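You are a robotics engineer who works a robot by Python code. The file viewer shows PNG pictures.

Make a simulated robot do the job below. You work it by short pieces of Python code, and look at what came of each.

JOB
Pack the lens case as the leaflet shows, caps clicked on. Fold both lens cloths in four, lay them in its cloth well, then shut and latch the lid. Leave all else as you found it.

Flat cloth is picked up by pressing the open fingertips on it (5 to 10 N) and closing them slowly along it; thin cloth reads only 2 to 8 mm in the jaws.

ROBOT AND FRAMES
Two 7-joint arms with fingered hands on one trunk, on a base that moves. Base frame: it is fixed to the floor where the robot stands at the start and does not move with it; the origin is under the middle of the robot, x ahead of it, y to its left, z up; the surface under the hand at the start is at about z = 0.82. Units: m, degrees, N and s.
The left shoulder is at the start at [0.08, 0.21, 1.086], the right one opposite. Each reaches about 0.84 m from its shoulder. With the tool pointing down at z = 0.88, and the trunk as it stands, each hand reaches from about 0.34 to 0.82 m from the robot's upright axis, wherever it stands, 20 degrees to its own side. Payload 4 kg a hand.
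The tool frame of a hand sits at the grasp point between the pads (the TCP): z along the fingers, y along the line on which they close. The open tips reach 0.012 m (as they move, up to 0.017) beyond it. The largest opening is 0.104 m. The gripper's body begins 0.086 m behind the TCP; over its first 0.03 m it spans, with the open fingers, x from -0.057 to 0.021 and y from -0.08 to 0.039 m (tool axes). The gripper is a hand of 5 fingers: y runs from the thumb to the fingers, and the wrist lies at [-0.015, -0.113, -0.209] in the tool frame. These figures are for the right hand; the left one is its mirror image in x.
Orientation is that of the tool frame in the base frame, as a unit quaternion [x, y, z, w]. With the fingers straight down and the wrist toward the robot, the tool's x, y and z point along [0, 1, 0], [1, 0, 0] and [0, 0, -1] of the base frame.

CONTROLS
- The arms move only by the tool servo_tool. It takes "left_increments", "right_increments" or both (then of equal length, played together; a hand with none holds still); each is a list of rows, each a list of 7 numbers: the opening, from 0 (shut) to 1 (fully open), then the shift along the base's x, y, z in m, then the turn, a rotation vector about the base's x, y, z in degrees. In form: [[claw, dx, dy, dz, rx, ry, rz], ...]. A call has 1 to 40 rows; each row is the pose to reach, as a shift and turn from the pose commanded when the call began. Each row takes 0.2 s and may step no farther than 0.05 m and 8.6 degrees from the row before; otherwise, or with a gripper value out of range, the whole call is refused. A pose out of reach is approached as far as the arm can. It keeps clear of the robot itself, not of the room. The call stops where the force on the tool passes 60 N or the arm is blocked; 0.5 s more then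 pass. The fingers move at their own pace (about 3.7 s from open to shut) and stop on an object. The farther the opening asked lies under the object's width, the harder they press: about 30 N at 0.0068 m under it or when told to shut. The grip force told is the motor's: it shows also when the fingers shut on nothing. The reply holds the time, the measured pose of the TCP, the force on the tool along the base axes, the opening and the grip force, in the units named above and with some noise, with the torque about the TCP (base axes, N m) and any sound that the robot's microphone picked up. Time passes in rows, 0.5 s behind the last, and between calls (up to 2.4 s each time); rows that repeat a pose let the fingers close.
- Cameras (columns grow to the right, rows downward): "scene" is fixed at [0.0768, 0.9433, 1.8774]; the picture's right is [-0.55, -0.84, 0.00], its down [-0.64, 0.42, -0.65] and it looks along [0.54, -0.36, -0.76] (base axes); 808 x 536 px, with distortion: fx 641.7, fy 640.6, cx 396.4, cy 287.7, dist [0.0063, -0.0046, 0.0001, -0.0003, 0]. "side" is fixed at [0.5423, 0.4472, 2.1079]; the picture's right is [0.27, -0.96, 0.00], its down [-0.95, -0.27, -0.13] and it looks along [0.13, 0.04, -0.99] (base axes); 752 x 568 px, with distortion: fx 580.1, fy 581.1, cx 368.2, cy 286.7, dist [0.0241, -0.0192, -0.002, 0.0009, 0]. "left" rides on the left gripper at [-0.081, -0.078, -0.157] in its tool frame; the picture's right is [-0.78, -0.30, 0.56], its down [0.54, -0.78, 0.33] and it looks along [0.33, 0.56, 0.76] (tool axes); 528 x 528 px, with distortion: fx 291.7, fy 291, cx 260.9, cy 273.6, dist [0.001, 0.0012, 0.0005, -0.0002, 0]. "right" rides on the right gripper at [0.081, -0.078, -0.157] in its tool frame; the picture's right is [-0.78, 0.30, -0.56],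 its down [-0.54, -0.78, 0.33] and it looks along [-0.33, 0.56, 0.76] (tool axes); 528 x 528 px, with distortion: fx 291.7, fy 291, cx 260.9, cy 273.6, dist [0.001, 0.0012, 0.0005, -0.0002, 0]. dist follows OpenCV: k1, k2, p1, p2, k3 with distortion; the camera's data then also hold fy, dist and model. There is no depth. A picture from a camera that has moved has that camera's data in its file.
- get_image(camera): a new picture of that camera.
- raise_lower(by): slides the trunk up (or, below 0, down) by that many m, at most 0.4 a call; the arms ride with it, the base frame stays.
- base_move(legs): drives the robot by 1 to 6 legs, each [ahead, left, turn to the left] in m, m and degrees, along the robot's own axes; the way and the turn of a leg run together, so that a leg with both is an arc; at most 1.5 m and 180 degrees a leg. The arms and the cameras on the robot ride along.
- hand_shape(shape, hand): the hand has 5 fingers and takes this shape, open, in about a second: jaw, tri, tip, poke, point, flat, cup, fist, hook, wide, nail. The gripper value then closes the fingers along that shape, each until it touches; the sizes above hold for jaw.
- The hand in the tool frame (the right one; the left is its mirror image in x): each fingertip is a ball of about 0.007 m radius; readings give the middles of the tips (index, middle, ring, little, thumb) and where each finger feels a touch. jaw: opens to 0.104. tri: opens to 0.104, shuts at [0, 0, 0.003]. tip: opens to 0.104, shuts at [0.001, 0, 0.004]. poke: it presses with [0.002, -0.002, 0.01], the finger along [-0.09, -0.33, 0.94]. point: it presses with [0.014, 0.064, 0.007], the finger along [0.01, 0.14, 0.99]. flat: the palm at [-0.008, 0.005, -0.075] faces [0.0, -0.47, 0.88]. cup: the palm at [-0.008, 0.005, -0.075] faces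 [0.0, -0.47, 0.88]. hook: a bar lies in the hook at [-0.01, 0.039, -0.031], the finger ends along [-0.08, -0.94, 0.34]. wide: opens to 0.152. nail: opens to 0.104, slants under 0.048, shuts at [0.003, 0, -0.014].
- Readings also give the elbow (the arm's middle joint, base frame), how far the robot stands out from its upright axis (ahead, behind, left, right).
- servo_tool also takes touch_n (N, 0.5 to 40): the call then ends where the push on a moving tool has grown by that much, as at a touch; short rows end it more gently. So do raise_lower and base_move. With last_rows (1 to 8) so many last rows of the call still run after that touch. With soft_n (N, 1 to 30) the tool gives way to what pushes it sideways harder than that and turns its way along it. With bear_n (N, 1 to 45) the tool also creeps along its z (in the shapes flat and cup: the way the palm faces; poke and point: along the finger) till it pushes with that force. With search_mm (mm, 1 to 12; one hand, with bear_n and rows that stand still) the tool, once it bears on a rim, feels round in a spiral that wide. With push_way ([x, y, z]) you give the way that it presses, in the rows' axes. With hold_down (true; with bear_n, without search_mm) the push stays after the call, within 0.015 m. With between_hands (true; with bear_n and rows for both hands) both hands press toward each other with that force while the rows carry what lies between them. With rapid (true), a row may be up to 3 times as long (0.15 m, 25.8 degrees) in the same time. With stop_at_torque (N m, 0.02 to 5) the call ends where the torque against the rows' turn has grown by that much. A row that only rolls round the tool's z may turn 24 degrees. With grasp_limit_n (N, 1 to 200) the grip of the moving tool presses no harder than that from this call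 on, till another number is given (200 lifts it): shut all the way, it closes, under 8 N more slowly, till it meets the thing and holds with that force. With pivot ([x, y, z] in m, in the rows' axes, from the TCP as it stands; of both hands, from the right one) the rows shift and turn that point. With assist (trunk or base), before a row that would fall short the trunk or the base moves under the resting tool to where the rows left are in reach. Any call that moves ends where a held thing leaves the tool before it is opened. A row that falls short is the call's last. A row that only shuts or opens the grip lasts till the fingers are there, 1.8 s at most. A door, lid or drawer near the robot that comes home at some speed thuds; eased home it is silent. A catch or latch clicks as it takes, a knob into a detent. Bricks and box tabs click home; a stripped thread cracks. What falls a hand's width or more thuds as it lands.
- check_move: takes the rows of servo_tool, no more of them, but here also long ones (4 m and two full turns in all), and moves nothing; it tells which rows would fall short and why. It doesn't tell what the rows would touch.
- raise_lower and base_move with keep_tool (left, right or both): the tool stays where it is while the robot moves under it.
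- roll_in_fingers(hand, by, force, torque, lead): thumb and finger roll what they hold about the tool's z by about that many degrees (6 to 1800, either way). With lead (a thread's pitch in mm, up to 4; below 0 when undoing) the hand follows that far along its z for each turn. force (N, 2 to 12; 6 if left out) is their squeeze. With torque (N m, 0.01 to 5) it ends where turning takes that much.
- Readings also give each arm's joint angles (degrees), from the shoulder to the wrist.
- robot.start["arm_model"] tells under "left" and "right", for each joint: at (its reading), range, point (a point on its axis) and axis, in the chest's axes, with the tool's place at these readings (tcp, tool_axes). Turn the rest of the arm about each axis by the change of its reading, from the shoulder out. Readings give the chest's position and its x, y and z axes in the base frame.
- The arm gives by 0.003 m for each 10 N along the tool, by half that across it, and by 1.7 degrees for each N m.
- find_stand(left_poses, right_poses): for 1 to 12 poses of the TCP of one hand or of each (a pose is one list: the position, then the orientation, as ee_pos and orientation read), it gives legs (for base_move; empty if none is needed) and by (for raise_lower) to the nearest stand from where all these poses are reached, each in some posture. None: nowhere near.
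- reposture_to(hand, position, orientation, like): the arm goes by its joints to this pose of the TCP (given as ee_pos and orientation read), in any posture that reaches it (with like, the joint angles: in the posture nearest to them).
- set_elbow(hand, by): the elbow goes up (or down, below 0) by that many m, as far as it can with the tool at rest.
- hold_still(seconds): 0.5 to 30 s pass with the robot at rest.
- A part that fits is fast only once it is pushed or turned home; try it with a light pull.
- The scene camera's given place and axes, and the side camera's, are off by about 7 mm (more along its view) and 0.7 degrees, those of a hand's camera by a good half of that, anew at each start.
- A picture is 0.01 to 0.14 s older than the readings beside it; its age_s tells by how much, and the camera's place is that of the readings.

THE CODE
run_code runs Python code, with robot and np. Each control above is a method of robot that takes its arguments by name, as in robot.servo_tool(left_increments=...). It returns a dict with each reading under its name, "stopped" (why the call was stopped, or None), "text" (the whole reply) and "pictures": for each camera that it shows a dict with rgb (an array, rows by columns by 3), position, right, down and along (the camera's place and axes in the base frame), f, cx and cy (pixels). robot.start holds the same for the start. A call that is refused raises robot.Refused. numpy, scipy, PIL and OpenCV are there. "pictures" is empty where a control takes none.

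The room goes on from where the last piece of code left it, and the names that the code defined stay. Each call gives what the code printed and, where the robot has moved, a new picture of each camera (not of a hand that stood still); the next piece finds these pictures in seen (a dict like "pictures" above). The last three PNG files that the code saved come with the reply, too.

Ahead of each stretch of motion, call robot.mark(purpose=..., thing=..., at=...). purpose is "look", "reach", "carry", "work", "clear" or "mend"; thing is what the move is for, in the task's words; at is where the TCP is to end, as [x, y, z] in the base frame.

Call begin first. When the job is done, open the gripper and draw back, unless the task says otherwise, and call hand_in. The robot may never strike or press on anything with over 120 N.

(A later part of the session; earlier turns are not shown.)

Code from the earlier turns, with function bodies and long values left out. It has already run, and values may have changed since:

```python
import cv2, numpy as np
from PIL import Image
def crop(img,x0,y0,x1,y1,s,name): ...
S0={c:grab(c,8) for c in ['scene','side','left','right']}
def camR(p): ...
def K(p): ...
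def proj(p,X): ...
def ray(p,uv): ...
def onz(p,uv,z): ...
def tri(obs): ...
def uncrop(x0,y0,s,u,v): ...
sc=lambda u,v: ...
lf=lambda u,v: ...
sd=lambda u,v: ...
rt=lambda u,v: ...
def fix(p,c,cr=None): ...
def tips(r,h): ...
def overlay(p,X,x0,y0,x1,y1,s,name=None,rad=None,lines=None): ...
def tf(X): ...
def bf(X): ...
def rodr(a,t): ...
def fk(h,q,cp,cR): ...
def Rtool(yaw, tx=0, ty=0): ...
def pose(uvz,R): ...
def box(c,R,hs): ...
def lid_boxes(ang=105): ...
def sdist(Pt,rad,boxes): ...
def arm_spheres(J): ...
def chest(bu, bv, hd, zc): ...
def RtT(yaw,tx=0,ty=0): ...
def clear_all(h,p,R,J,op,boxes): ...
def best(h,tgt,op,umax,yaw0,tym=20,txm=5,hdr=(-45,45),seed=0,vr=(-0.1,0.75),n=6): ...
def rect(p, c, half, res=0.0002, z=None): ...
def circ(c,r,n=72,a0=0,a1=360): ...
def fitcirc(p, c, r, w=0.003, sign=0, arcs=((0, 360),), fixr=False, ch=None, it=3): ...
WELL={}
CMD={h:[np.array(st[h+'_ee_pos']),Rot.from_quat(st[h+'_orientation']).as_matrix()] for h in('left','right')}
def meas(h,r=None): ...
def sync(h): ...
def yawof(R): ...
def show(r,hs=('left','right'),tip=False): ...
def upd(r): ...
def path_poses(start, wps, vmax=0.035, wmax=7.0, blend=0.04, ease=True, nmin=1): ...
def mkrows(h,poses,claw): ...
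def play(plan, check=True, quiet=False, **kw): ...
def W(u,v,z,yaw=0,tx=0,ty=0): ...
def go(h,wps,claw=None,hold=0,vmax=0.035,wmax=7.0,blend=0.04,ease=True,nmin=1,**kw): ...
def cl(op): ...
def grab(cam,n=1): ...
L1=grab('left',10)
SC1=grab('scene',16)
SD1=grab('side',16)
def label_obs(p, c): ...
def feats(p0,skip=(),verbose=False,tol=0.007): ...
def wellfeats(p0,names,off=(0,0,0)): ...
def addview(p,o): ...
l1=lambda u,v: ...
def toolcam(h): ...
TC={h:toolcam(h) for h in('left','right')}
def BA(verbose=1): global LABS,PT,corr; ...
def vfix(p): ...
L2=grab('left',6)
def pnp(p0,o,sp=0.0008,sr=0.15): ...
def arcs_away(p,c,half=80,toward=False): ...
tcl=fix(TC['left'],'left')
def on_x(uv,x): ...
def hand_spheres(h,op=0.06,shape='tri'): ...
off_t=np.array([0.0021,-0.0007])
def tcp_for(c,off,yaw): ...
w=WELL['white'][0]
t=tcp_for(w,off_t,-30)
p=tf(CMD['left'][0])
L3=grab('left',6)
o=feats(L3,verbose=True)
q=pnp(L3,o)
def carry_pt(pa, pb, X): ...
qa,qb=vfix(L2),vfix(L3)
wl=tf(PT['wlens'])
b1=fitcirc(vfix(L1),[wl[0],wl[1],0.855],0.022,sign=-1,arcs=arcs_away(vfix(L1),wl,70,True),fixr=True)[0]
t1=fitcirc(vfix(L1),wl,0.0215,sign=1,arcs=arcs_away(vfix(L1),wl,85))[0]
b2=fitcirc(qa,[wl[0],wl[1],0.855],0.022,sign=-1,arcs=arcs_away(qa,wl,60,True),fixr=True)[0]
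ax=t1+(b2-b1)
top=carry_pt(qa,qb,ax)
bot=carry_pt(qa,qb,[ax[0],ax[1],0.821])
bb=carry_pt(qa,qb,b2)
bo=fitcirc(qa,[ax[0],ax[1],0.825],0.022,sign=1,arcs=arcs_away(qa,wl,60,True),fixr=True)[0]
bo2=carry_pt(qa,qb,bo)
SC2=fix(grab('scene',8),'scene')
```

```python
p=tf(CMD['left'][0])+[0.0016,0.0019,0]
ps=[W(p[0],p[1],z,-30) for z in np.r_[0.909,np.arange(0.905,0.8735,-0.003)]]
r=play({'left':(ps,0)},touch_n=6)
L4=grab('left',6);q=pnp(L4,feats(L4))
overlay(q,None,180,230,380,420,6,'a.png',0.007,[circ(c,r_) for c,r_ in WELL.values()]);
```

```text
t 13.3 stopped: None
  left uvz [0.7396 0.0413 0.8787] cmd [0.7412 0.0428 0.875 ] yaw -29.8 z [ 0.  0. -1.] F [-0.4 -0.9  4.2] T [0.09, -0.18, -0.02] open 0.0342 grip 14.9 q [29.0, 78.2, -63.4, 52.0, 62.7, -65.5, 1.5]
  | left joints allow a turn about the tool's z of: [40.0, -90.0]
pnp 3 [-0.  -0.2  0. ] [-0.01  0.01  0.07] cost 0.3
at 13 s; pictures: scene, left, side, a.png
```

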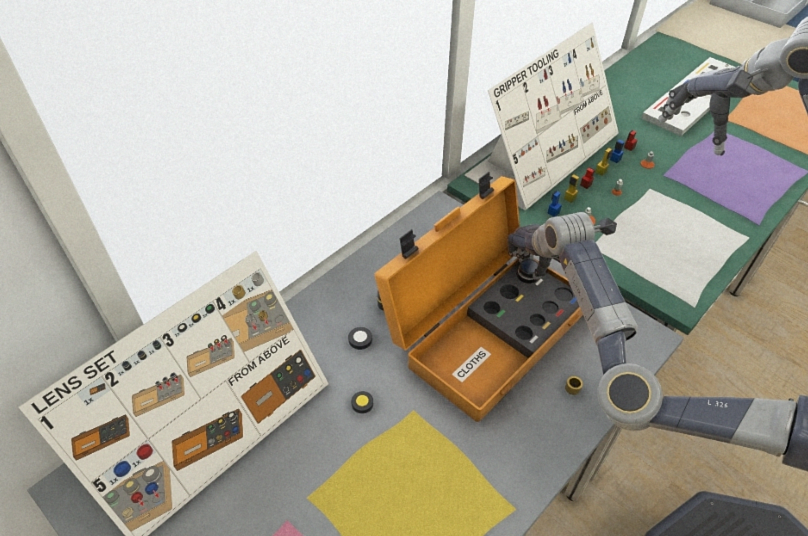

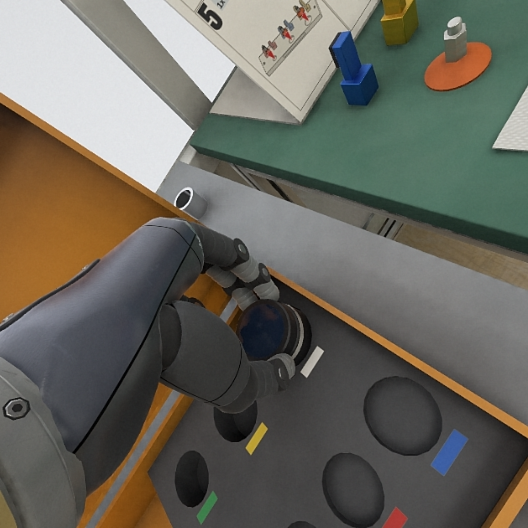

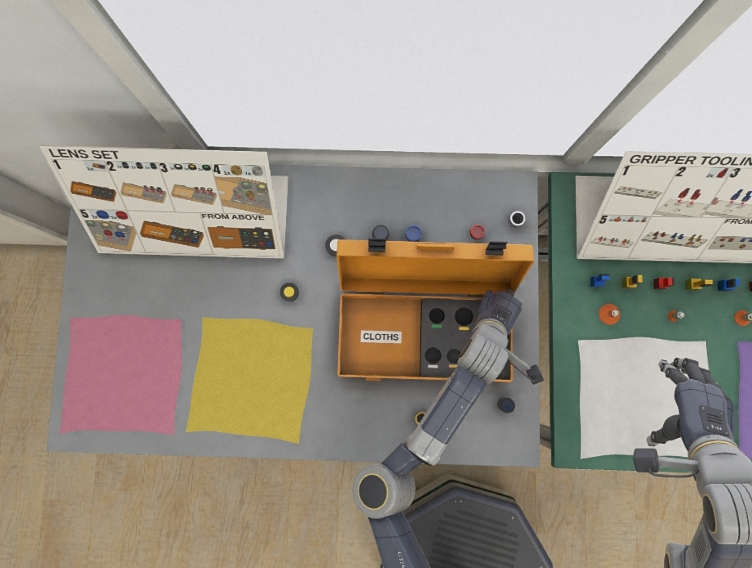

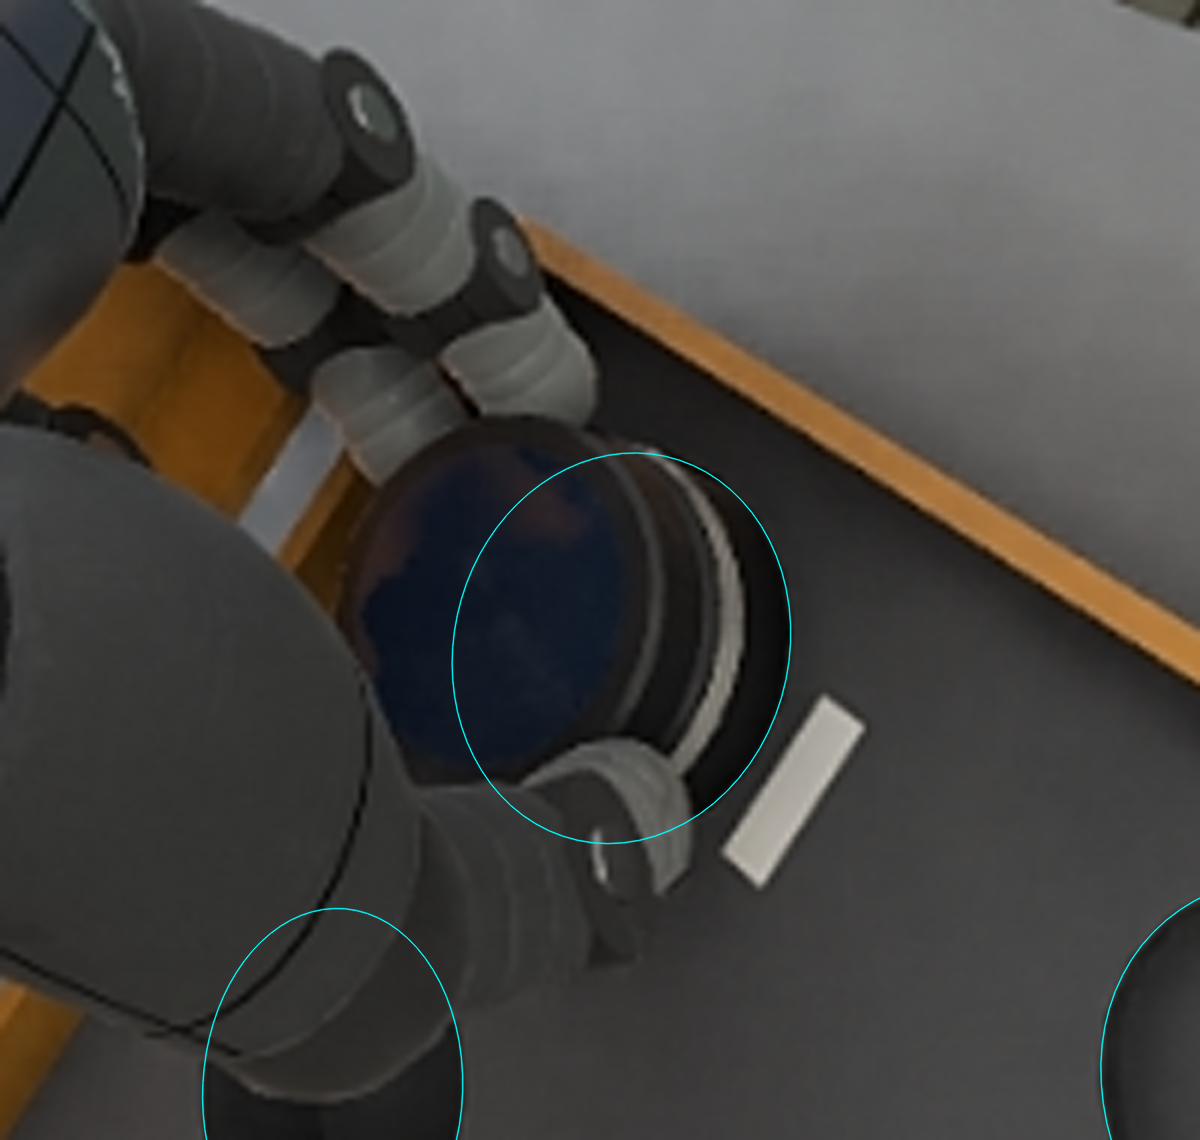

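```python
p=tf(CMD['left'][0])
robot.mark(purpose='clear',thing='white-banded lens',at=list(bf([p[0],p[1],0.915])))
ps=[W(p[0],p[1],p[2]+0.002,-30)]*3+[W(p[0],p[1],p[2]+0.012,-30),W(p[0]-0.002,p[1],0.912,-30)]
r=play({'left':(ps,cl(0.053))})
gl=tf(PT['glens'])
robot.mark(purpose='reach',thing='green-banded lens',at=list(bf([gl[0],gl[1],0.856])))
r=go('left',[W(0.66,0.03,0.925,-27),W(gl[0]+0.001,gl[1],0.915,-25),W(gl[0]+0.001,gl[1],0.895,-25)],cl(0.053))
L5=grab('left',6);q=fix(L5,'left')
overlay(q,tips(r,'left'),180,230,380,420,6,'a.png',0.007,[circ(gl,0.015),circ([gl[0],gl[1],0.821],0.016)]);
```

```text
t 15.4 stopped: None
  left uvz [0.738  0.0424 0.9135] cmd [0.7392 0.0428 0.912 ] yaw -29.8 z [-0.002 -0.001 -1.   ] F [-0.8  2.6  0.9] T [-0.24, -0.44, -0.09] open 0.0536 grip 0.1 q [28.7, 81.5, -61.3, 52.2, 63.6, -69.4, 1.8]
  | left joints allow a turn about the tool's z of: [40.0, -90.0]
t 17.4 stopped: None
  left uvz [0.5522 0.0125 0.896 ] cmd [0.5544 0.0128 0.895 ] yaw -25.0 z [ 0.003 -0.001 -1.   ] F [-0.2 -0.7  1.6] T [0.32, -0.13, 0.03] open 0.0536 grip 0.0 q [42.9, 72.8, -70.9, 103.0, 51.6, -83.6, 40.0]
  | left joints allow a turn about the tool's z of: [170.0, -160.0]
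at 17 s; pictures: scene, left, side, a.png
```

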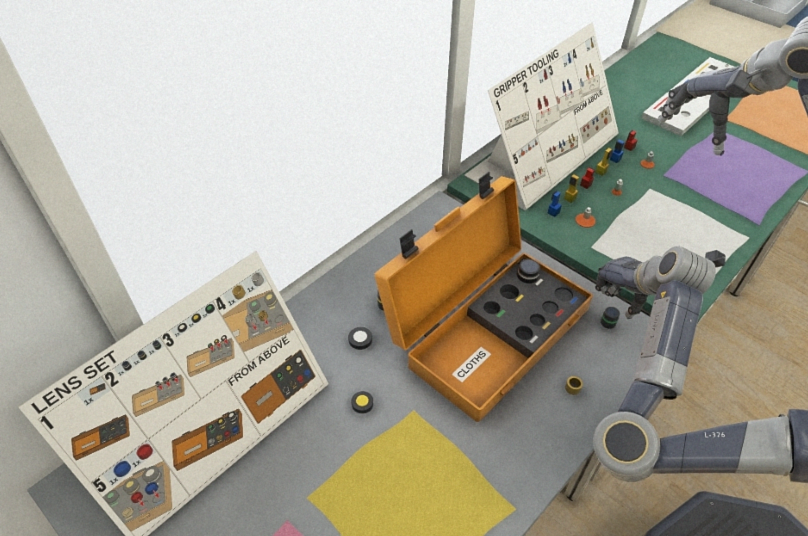

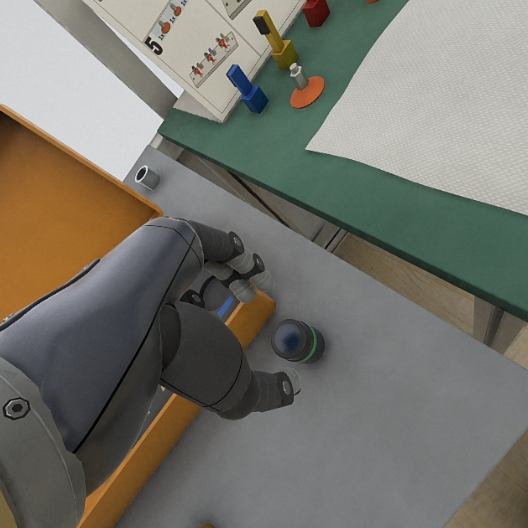

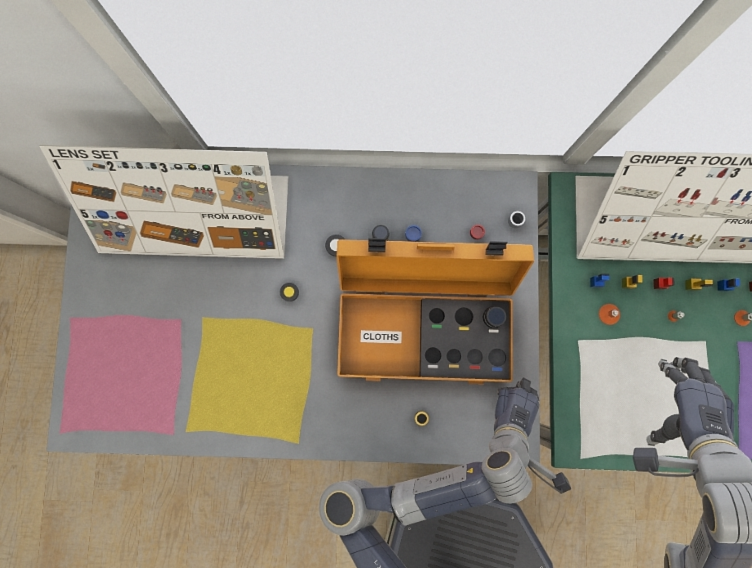

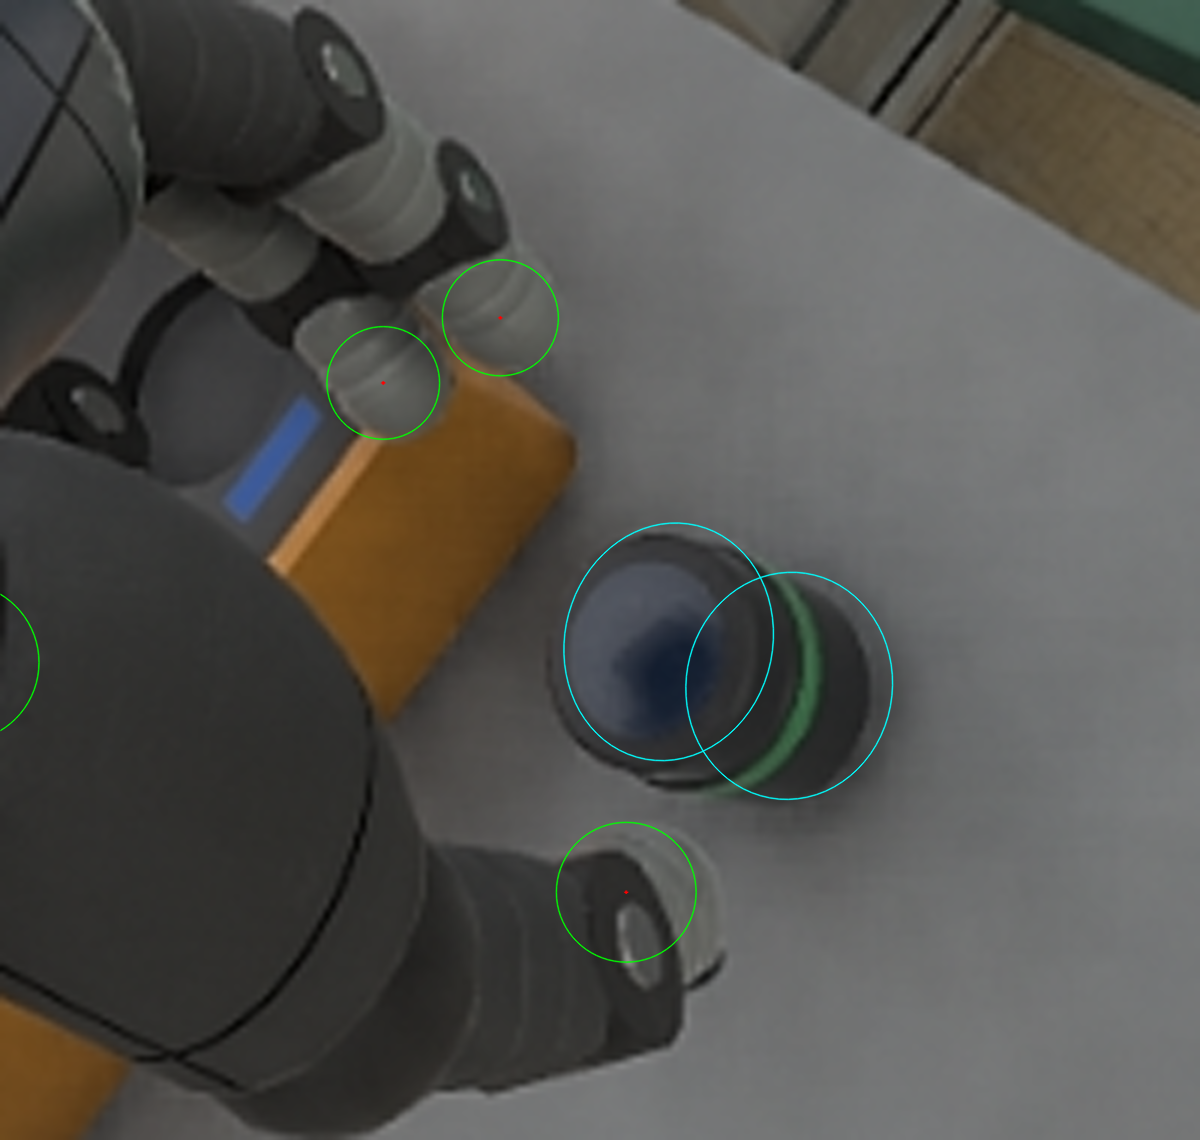

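```python
def top_fit(views,c,r,sign=1,full=(),zr=0.006,ch=None,half=80):
    # height at which the far arcs of a top circle agree in several views
    c=np.array(c,float)
    for it in range(2):
        ob=[];rs=[]
        for p in views:
            cc,rr,e=fitcirc(p,c,r,sign=sign,arcs=arcs_away(p,c,half),ch=ch,w=0.0035 if it==0 else 0.002)
            ob.append((p,proj(p,bf(cc))[0]));rs.append(rr)
        X,e=tri(ob);c=tf(X);r=np.median(rs)
    print('top',c,'r',np.round(np.array(rs)*1000,2),[x.tolist() for x in e]);return c,r
gl,gr=top_fit([vfix(SD1),vfix(SC1),vfix(S0['left']),fix(L5,'left')],[0.5537,0.0140,0.858],0.015)
print(fitcirc(fix(L5,'left'),gl,gr,sign=1,arcs=arcs_away(fix(L5,'left'),gl)))
def bias(h): return tf(meas(h)[0])-tf(CMD[h][0])
print(bias('left'))
```

```text
top [0.5527 0.0149 0.8609] r [15.29 14.61 14.94 14.8 ] [[0.2, 0.1], [-0.1, -0.0], [-0.1, 0.1], [0.0, 0.2]]
(array([0.5528, 0.0148, 0.8609]), np.float64(0.01479257114964677), np.float64(4.0136618279388675e-05))
[-0.0021 -0.0004  0.001 ]
at 17 s; pictures: none, as the robot has not moved
```

```python
def grip_at(h,u,v,z,yaw,op,lim,b=None,tx=0,ty=0,vmax=0.02,**kw):
    b=bias(h) if b is None else b
    ps=path_poses(CMD[h],[W(u-b[0],v-b[1],z-b[2],yaw,tx,ty)],vmax=vmax)
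    r=play({h:(ps+[ps[-1]]*2,[cl(op)]*len(ps)+[0,0])},grasp_limit_n=lim,**kw)
    print(r[h+'_fingertips']);return r
robot.mark(purpose='reach',thing='green-banded lens',at=list(bf([gl[0],gl[1],0.8585])))
r=grip_at('left',gl[0]+0.0004,gl[1]+0.0009,0.8585,-25,0.046,15,b=np.array([-0.0018,-0.0005,0.001]))
L6=grab('left',6);q=fix(L6,'left')
overlay(q,tips(r,'left'),180,230,380,420,6,'a.png',0.007,[circ(gl,0.015),circ([gl[0],gl[1],0.821],0.016)]);
for p in(fix(L5,'left'),q):
    print(fitcirc(p,[gl[0],gl[1],0.845],0.016,sign=-1,ch=(-1,2,-1),arcs=arcs_away(p,gl,50,True),fixr=True),fitcirc(p,[gl[0],gl[1],0.824],0.016,sign=1,arcs=arcs_away(p,gl,50,True),fixr=True))
```

```text
t 20.5 stopped: None
  left uvz [0.5527 0.0161 0.8587] cmd [0.5549 0.0163 0.8575] yaw -25.0 z [ 0.003 -0.001 -1.   ] F [ 0.4 -1.3  1.7] T [0.32, 0.07, 0.27] open 0.0239 grip 14.9 q [45.0, 67.7, -74.9, 103.1, 46.8, -79.8, 39.0]
  | left_mean force: [0.59, -1.24, 1.76]
  | right_mean force: [0.23, 0.96, -1.42]
  | left joints allow a turn about the tool's z of: [180.0, -150.0]
[[-0.0084, 0.0188, 0.0044], [0.0092, 0.0199, 0.0035], [0.0249, -0.007, -0.0622], [0.0356, -0.0067, -0.0681], [0.0001, -0.018, 0.0032]]
(array([0.5523, 0.0145, 0.845 ]), 0.016, np.float64(4.969034974665258e-05)) (array([0.5541, 0.0153, 0.824 ]), 0.016, np.float64(4.733461926371419e-05))
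(array([0.5517, 0.015 , 0.845 ]), 0.016, np.float64(2.282799652802899e-05)) (array([0.5536, 0.016 , 0.824 ]), 0.016, np.float64(7.270271764223617e-05))
at 20 s; pictures: scene, left, side, a.png
```

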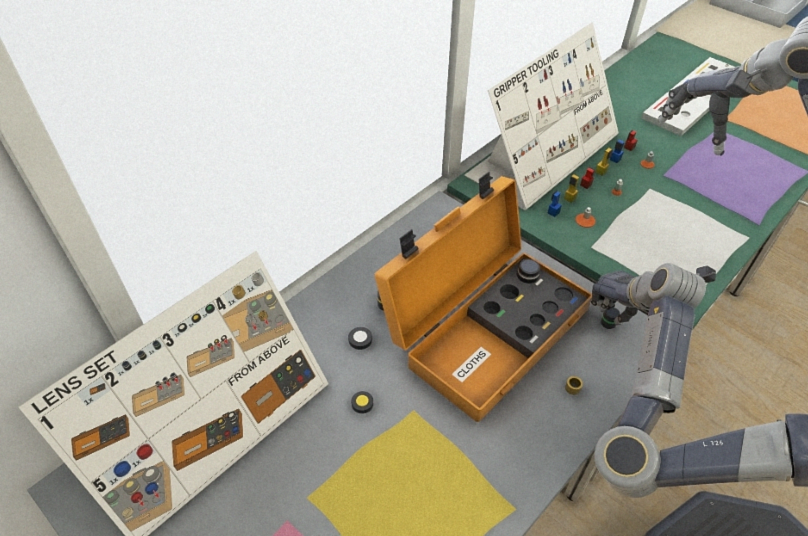

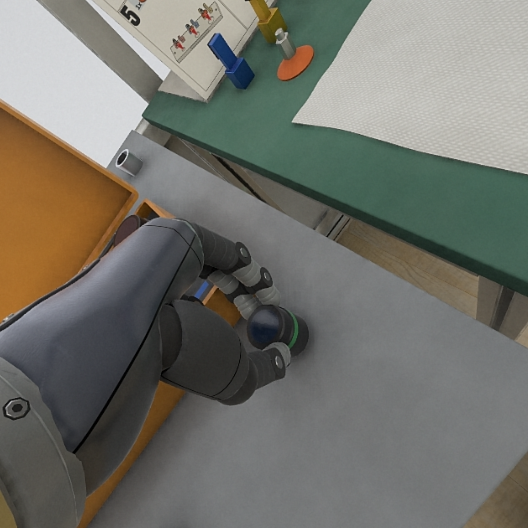

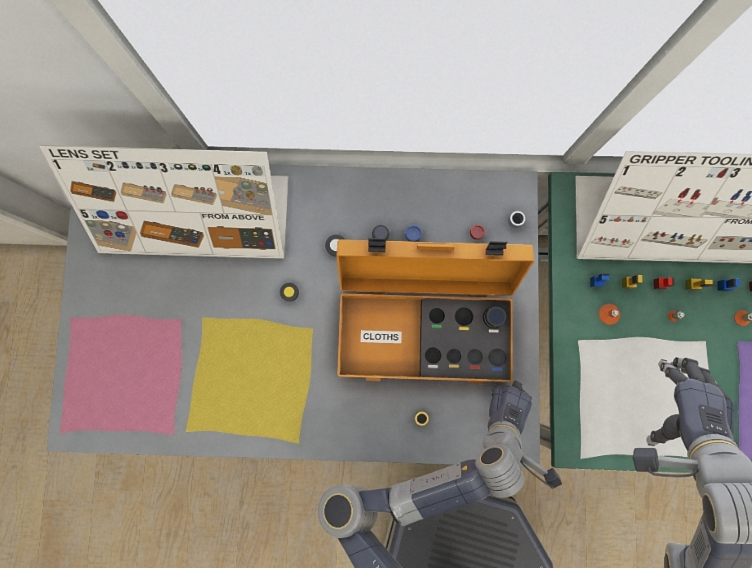

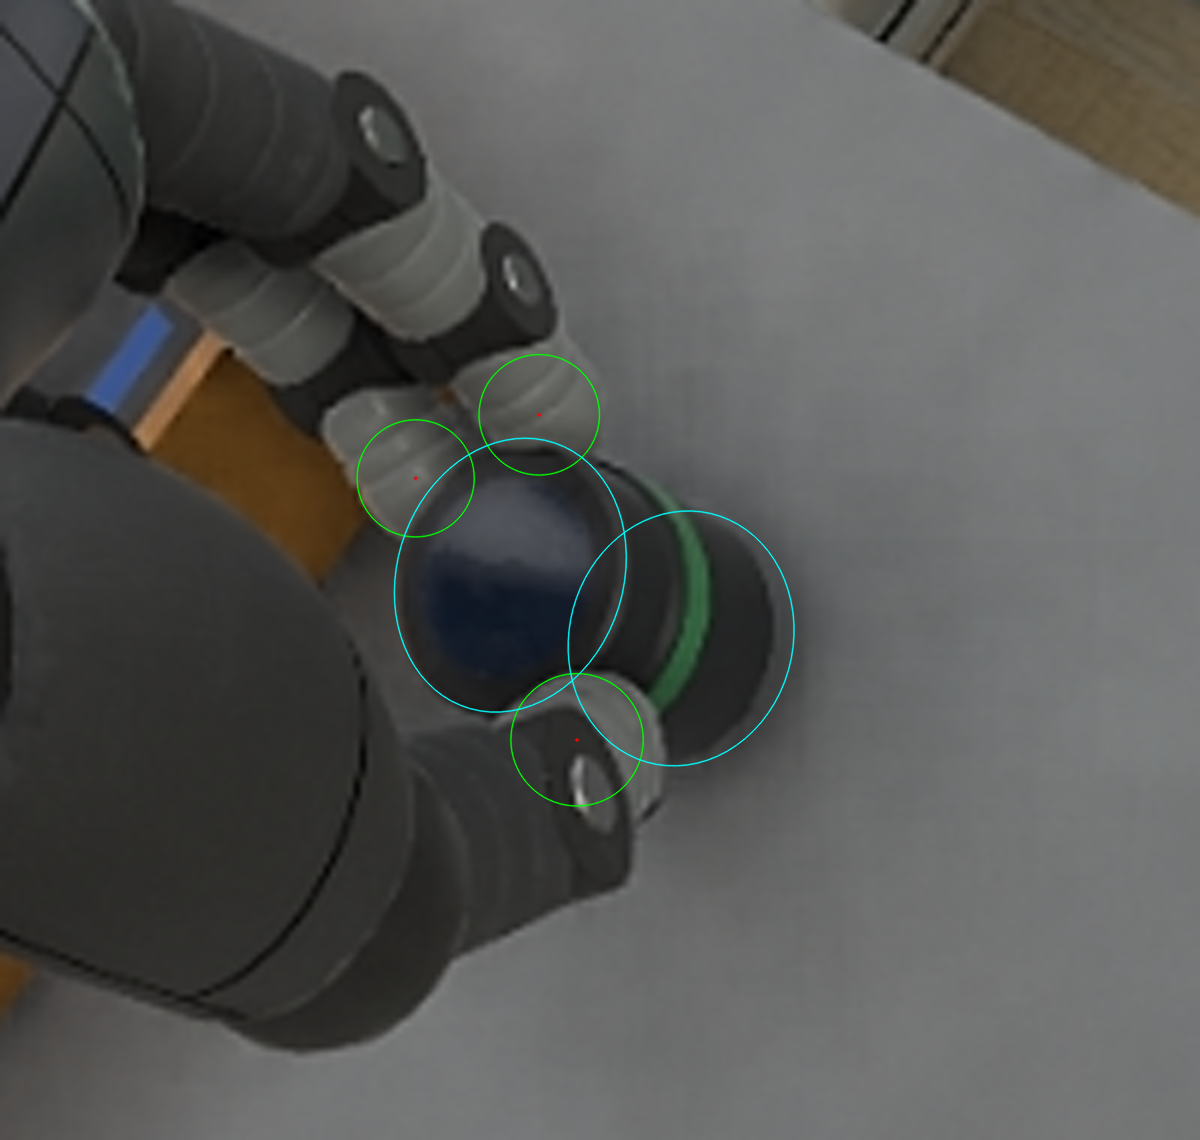

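```python
ax=np.array([0.5522,0.0154,0.861]);qa=fix(L6,'left')
bg=fitcirc(qa,[gl[0],gl[1],0.845],0.016,sign=-1,ch=(-1,2,-1),arcs=arcs_away(qa,gl,50,True),fixr=True)[0]
p=tf(CMD['left'][0]);w=WELL['green'][0];t=w[:2]+(p[:2]-ax[:2])
robot.mark(purpose='carry',thing='green-banded lens to its well',at=list(bf([t[0],t[1],0.873])))
r=go('left',[W(p[0],p[1],0.93,-25),W(t[0]-0.008,t[1]-0.006,0.93,-25),W(t[0],t[1],0.899,-25)],0,blend=0.03)
L7=grab('left',6)
o=feats(L7);o.update(wellfeats(L7,['silver','brass','red','blue','yel']));print(o.keys())
addview(L7,o);qb=pnp(L7,o)
bot=carry_pt(qa,qb,[ax[0],ax[1],0.821]);bb=carry_pt(qa,qb,bg)
print('bottom',bot,'well',w,'band',bb,fitcirc(qb,bb,0.016,sign=-1,ch=(-1,2,-1),arcs=arcs_away(qb,bb,50,True),fixr=True))
overlay(qb,None,180,230,380,420,6,'a.png',0.007,[circ(c,r_) for c,r_ in WELL.values()]);
```

```text
t 23.4 stopped: None
  left uvz [0.7412 0.1668 0.9002] cmd [0.7426 0.1674 0.899 ] yaw -25.1 z [-0.001  0.002 -1.   ] F [-0.6  0.  -1. ] T [-0.05, -0.25, -0.07] open 0.0236 grip 14.7 q [42.4, 79.1, -60.5, 54.5, 66.6, -69.6, -5.9]
  | left joints allow a turn about the tool's z of: [40.0, -110.0]
dict_keys(['lab_brass', 'lab_green', 'lab_silver', 'lab_white', 'lab_yel', 'w_silver', 'w_brass', 'w_red', 'w_yel'])
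pnp 9 [-0.1 -0.6  0.2] [ 0.1  -0.01  0.07] cost 3.3
bottom [0.7407 0.1662 0.8625] well [0.7399 0.1664 0.8535] band [0.7403 0.1657 0.8865] (array([0.7398, 0.1652, 0.8865]), 0.016, np.float64(2.934158453595281e-05))
at 23 s; pictures: scene, left, side, a.png
```

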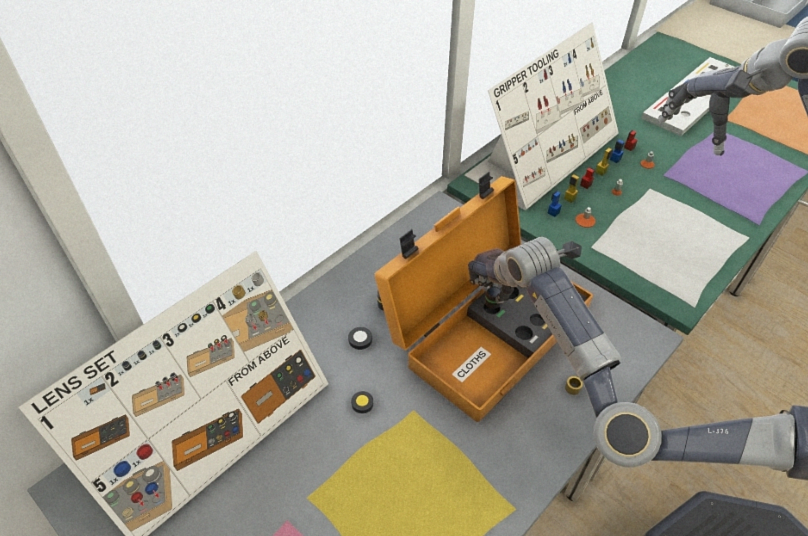

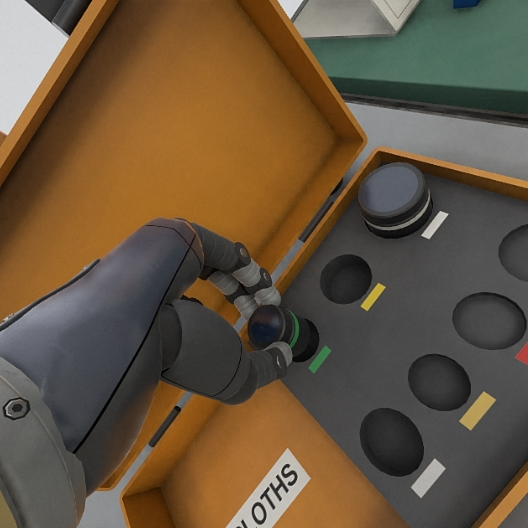

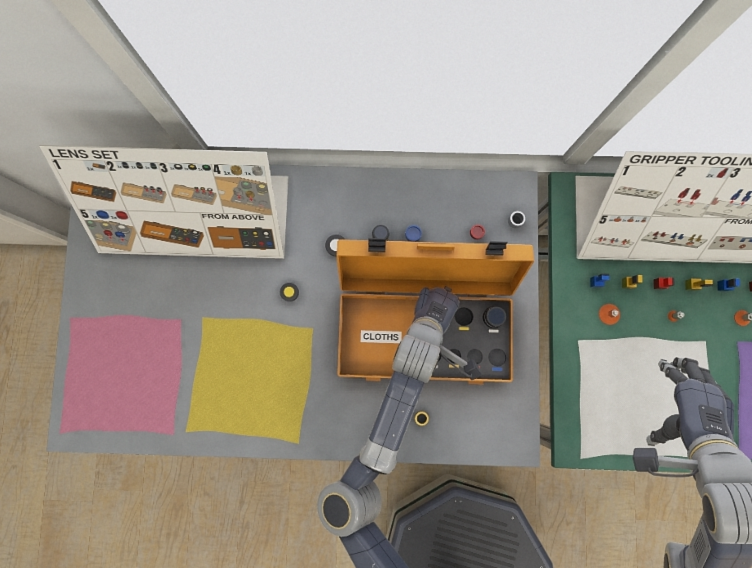

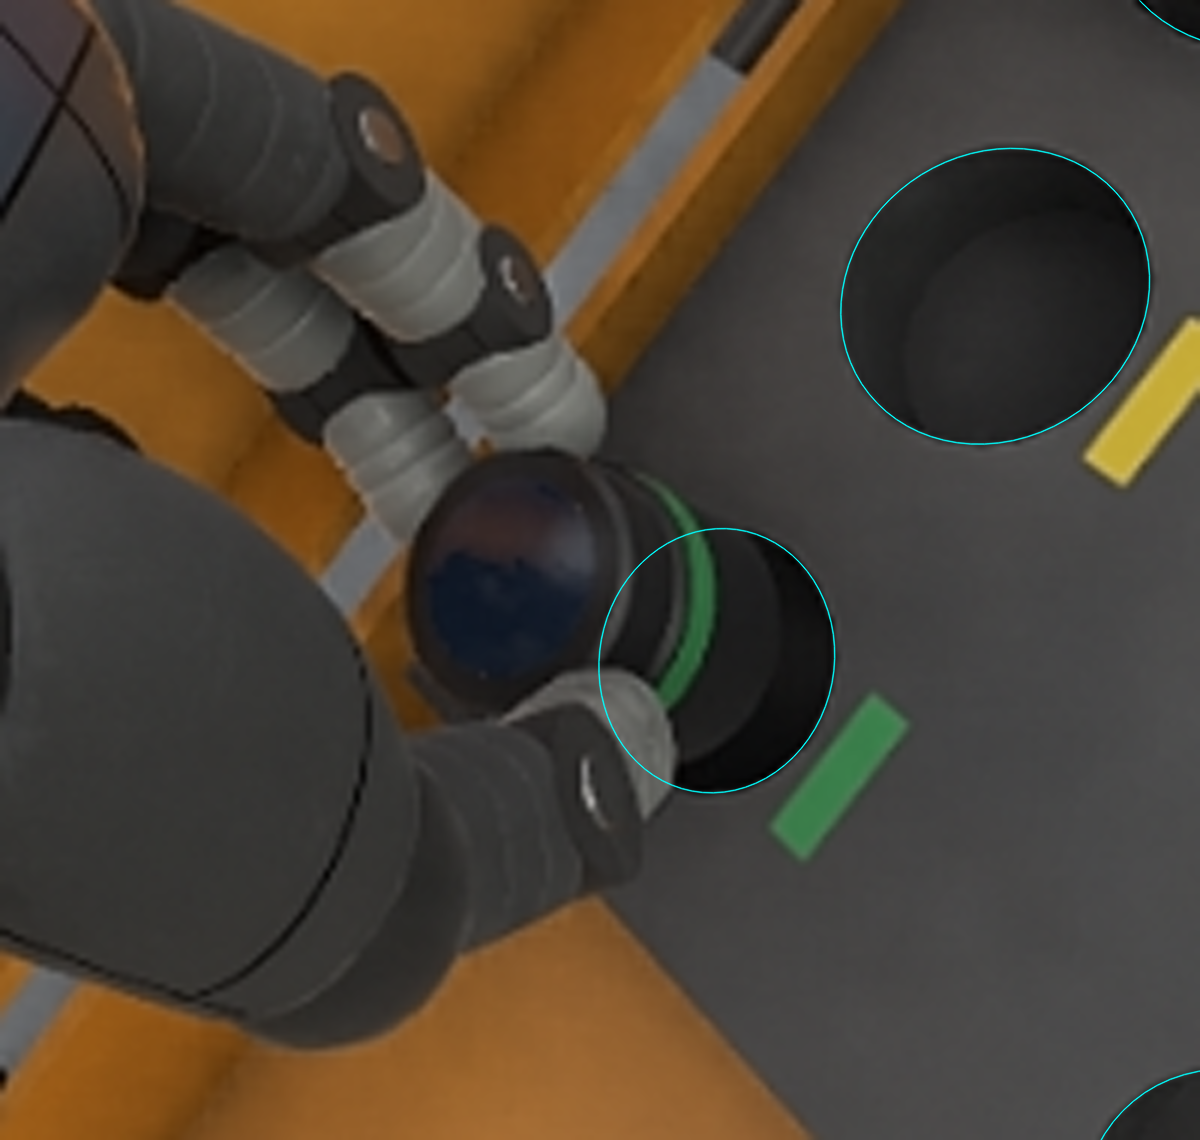

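```python
p=tf(CMD['left'][0])+[-0.0004,0.0004,0]
ps=[W(p[0],p[1],z,-25) for z in np.arange(0.896,0.8655,-0.003)]
r=play({'left':(ps,0)},touch_n=6)
L8=grab('left',6);q=pnp(L8,feats(L8))
print(carry_pt(qa,q,[ax[0],ax[1],0.821]))
overlay(q,None,180,230,380,420,6,'a.png',0.007,[circ(c,r_) for c,r_ in WELL.values()]);
```

```text
t 25.9 stopped: None
  left uvz [0.7401 0.1675 0.8671] cmd [0.7422 0.1678 0.866 ] yaw -25.1 z [-0.003  0.001 -1.   ] F [-0.2 -0.4  0.2] T [-0.07, 0.01, 0.03] open 0.0228 grip 15.5 q [42.9, 75.2, -61.3, 55.1, 64.6, -66.7, -6.6]
  | left joints allow a turn about the tool's z of: [40.0, -110.0]
pnp 4 [-0.2  0.2  0.7] [-0.07 -0.07  0.26] cost 39.8
[0.7396 0.1666 0.8284]
at 26 s; pictures: scene, left, side, a.png
```

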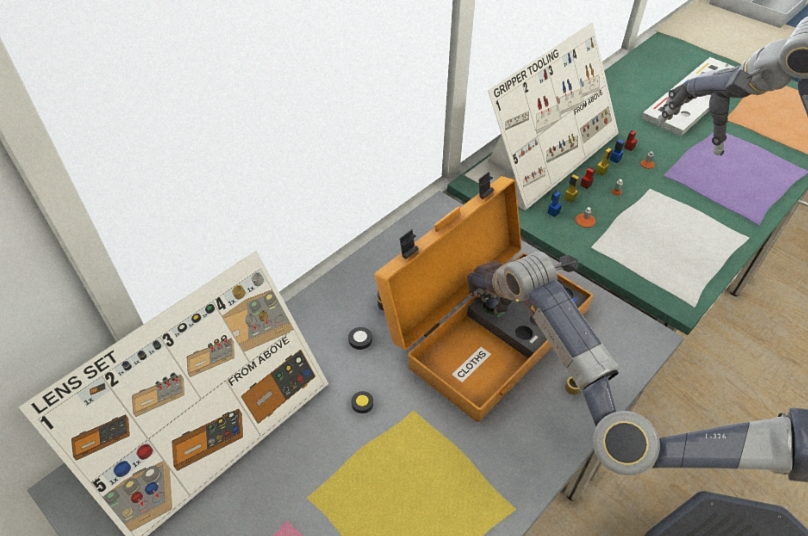

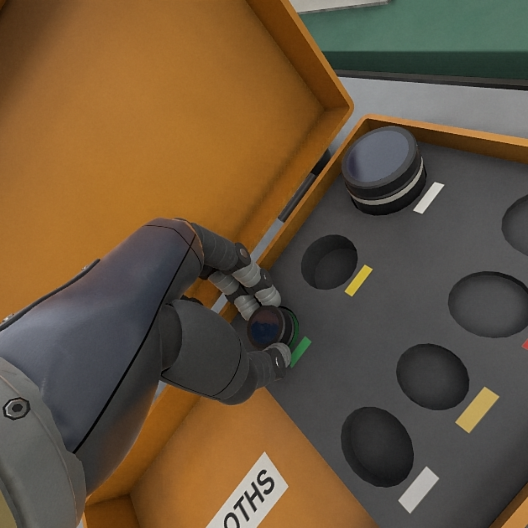

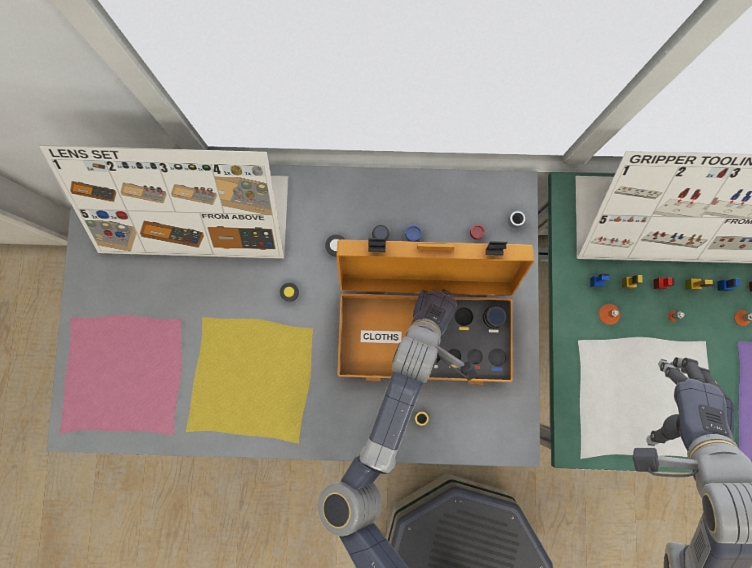

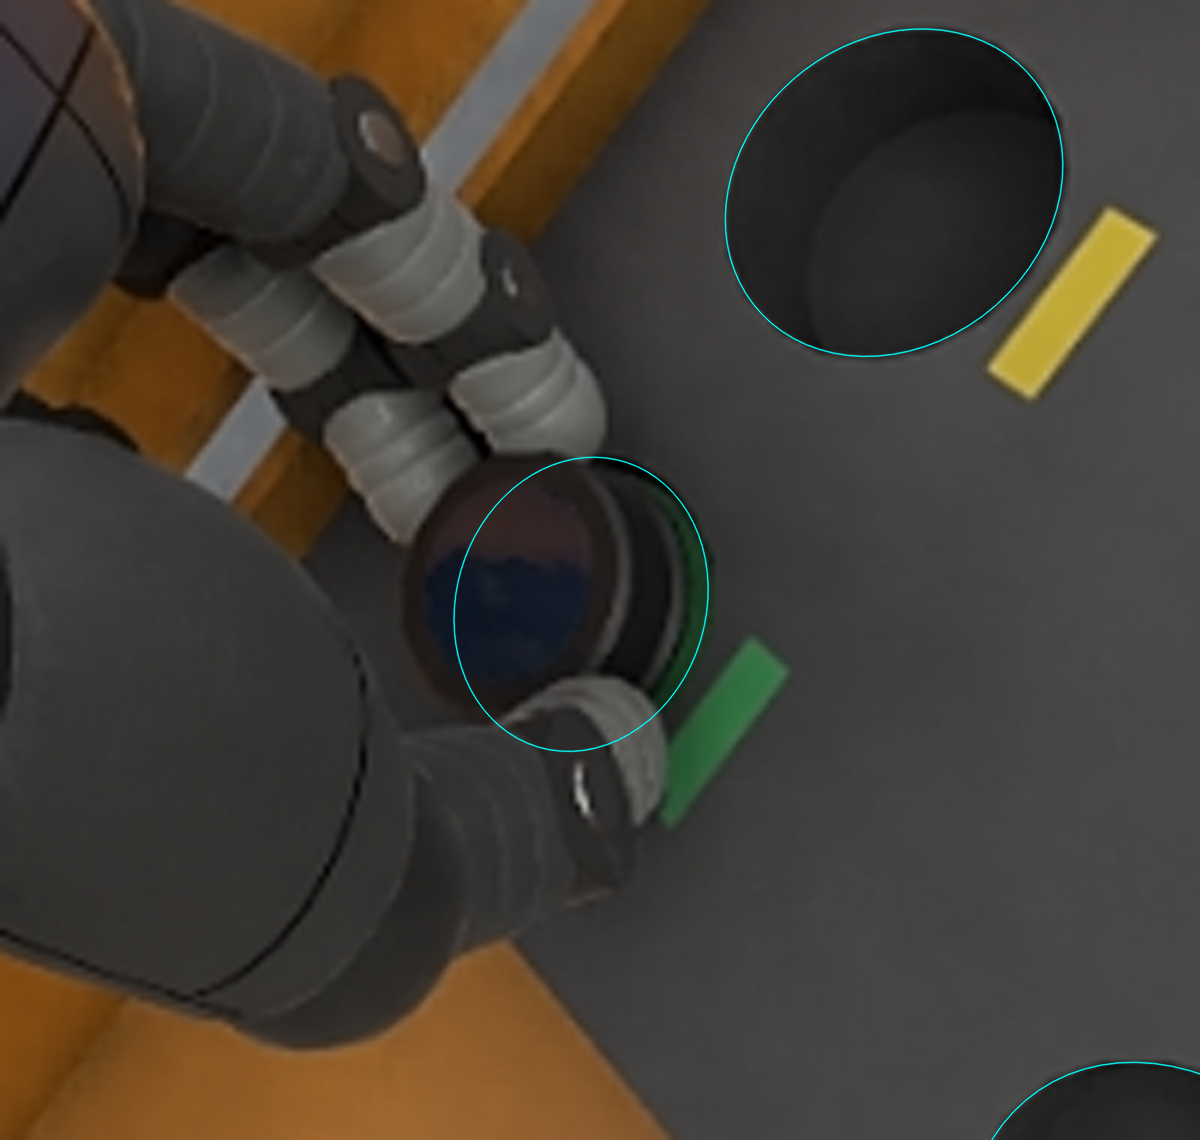

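```python
BA(1)
crop(S0['left']['rgb'],225,100,285,165,14,'a.png')
a=cv2.resize(SC1['rgb'][195:245,425:475],None,fx=16,fy=16,interpolation=cv2.INTER_CUBIC)
b=cv2.resize(SD1['rgb'][222:272,410:460],None,fx=16,fy=16,interpolation=cv2.INTER_CUBIC)
Image.fromarray(np.hstack([a,b])).save('b.png')
Image.fromarray(cv2.resize(L7['rgb'],None,fx=2.5,fy=2.5,interpolation=cv2.INTER_CUBIC)).save('c.png')
HG=np.array([0.786,0.865])
def lidpt(th,d,n,v):
    a=np.radians(th);return np.array([HG[0]-d*np.cos(a)+n*np.sin(a),v,HG[1]+d*np.sin(a)+n*np.cos(a)])
print(RtT(0,10)[:,2],RtT(0,-10)[:,2])
```

```text
cost 36.0 n 397
scene [-3.3 -3.6  3.2] [-0.07  0.72  0.4 ] sd [3.1 3.  2.9]
side [-0.5  0.7 -7.2] [ 0.25  0.37 -0.23] sd [3.4 3.5 2.5]
left [-2.3 -0.7 -2.2] [ 0.23 -0.37  0.55] sd [0.7 0.7 2.2]
right [-1.8  0.9  2.4] [ 0.15  0.17 -0.03] sd [1.3 1.3 2.5]
green [0.7397 0.1665 0.8537]; yel [0.7396 0.1075 0.8537]; white [0.7392 0.0435 0.8537]; silver [0.6537 0.1737 0.8537]; brass [0.6536 0.1287 0.8537]; red [0.6535 0.0838 0.8537]; blue [0.6533 0.0359 0.8538]; 
[-0.1736 -0.     -0.9848] [ 0.1736  0.     -0.9848]
at 26 s; pictures: a.png, b.png, c.png
```

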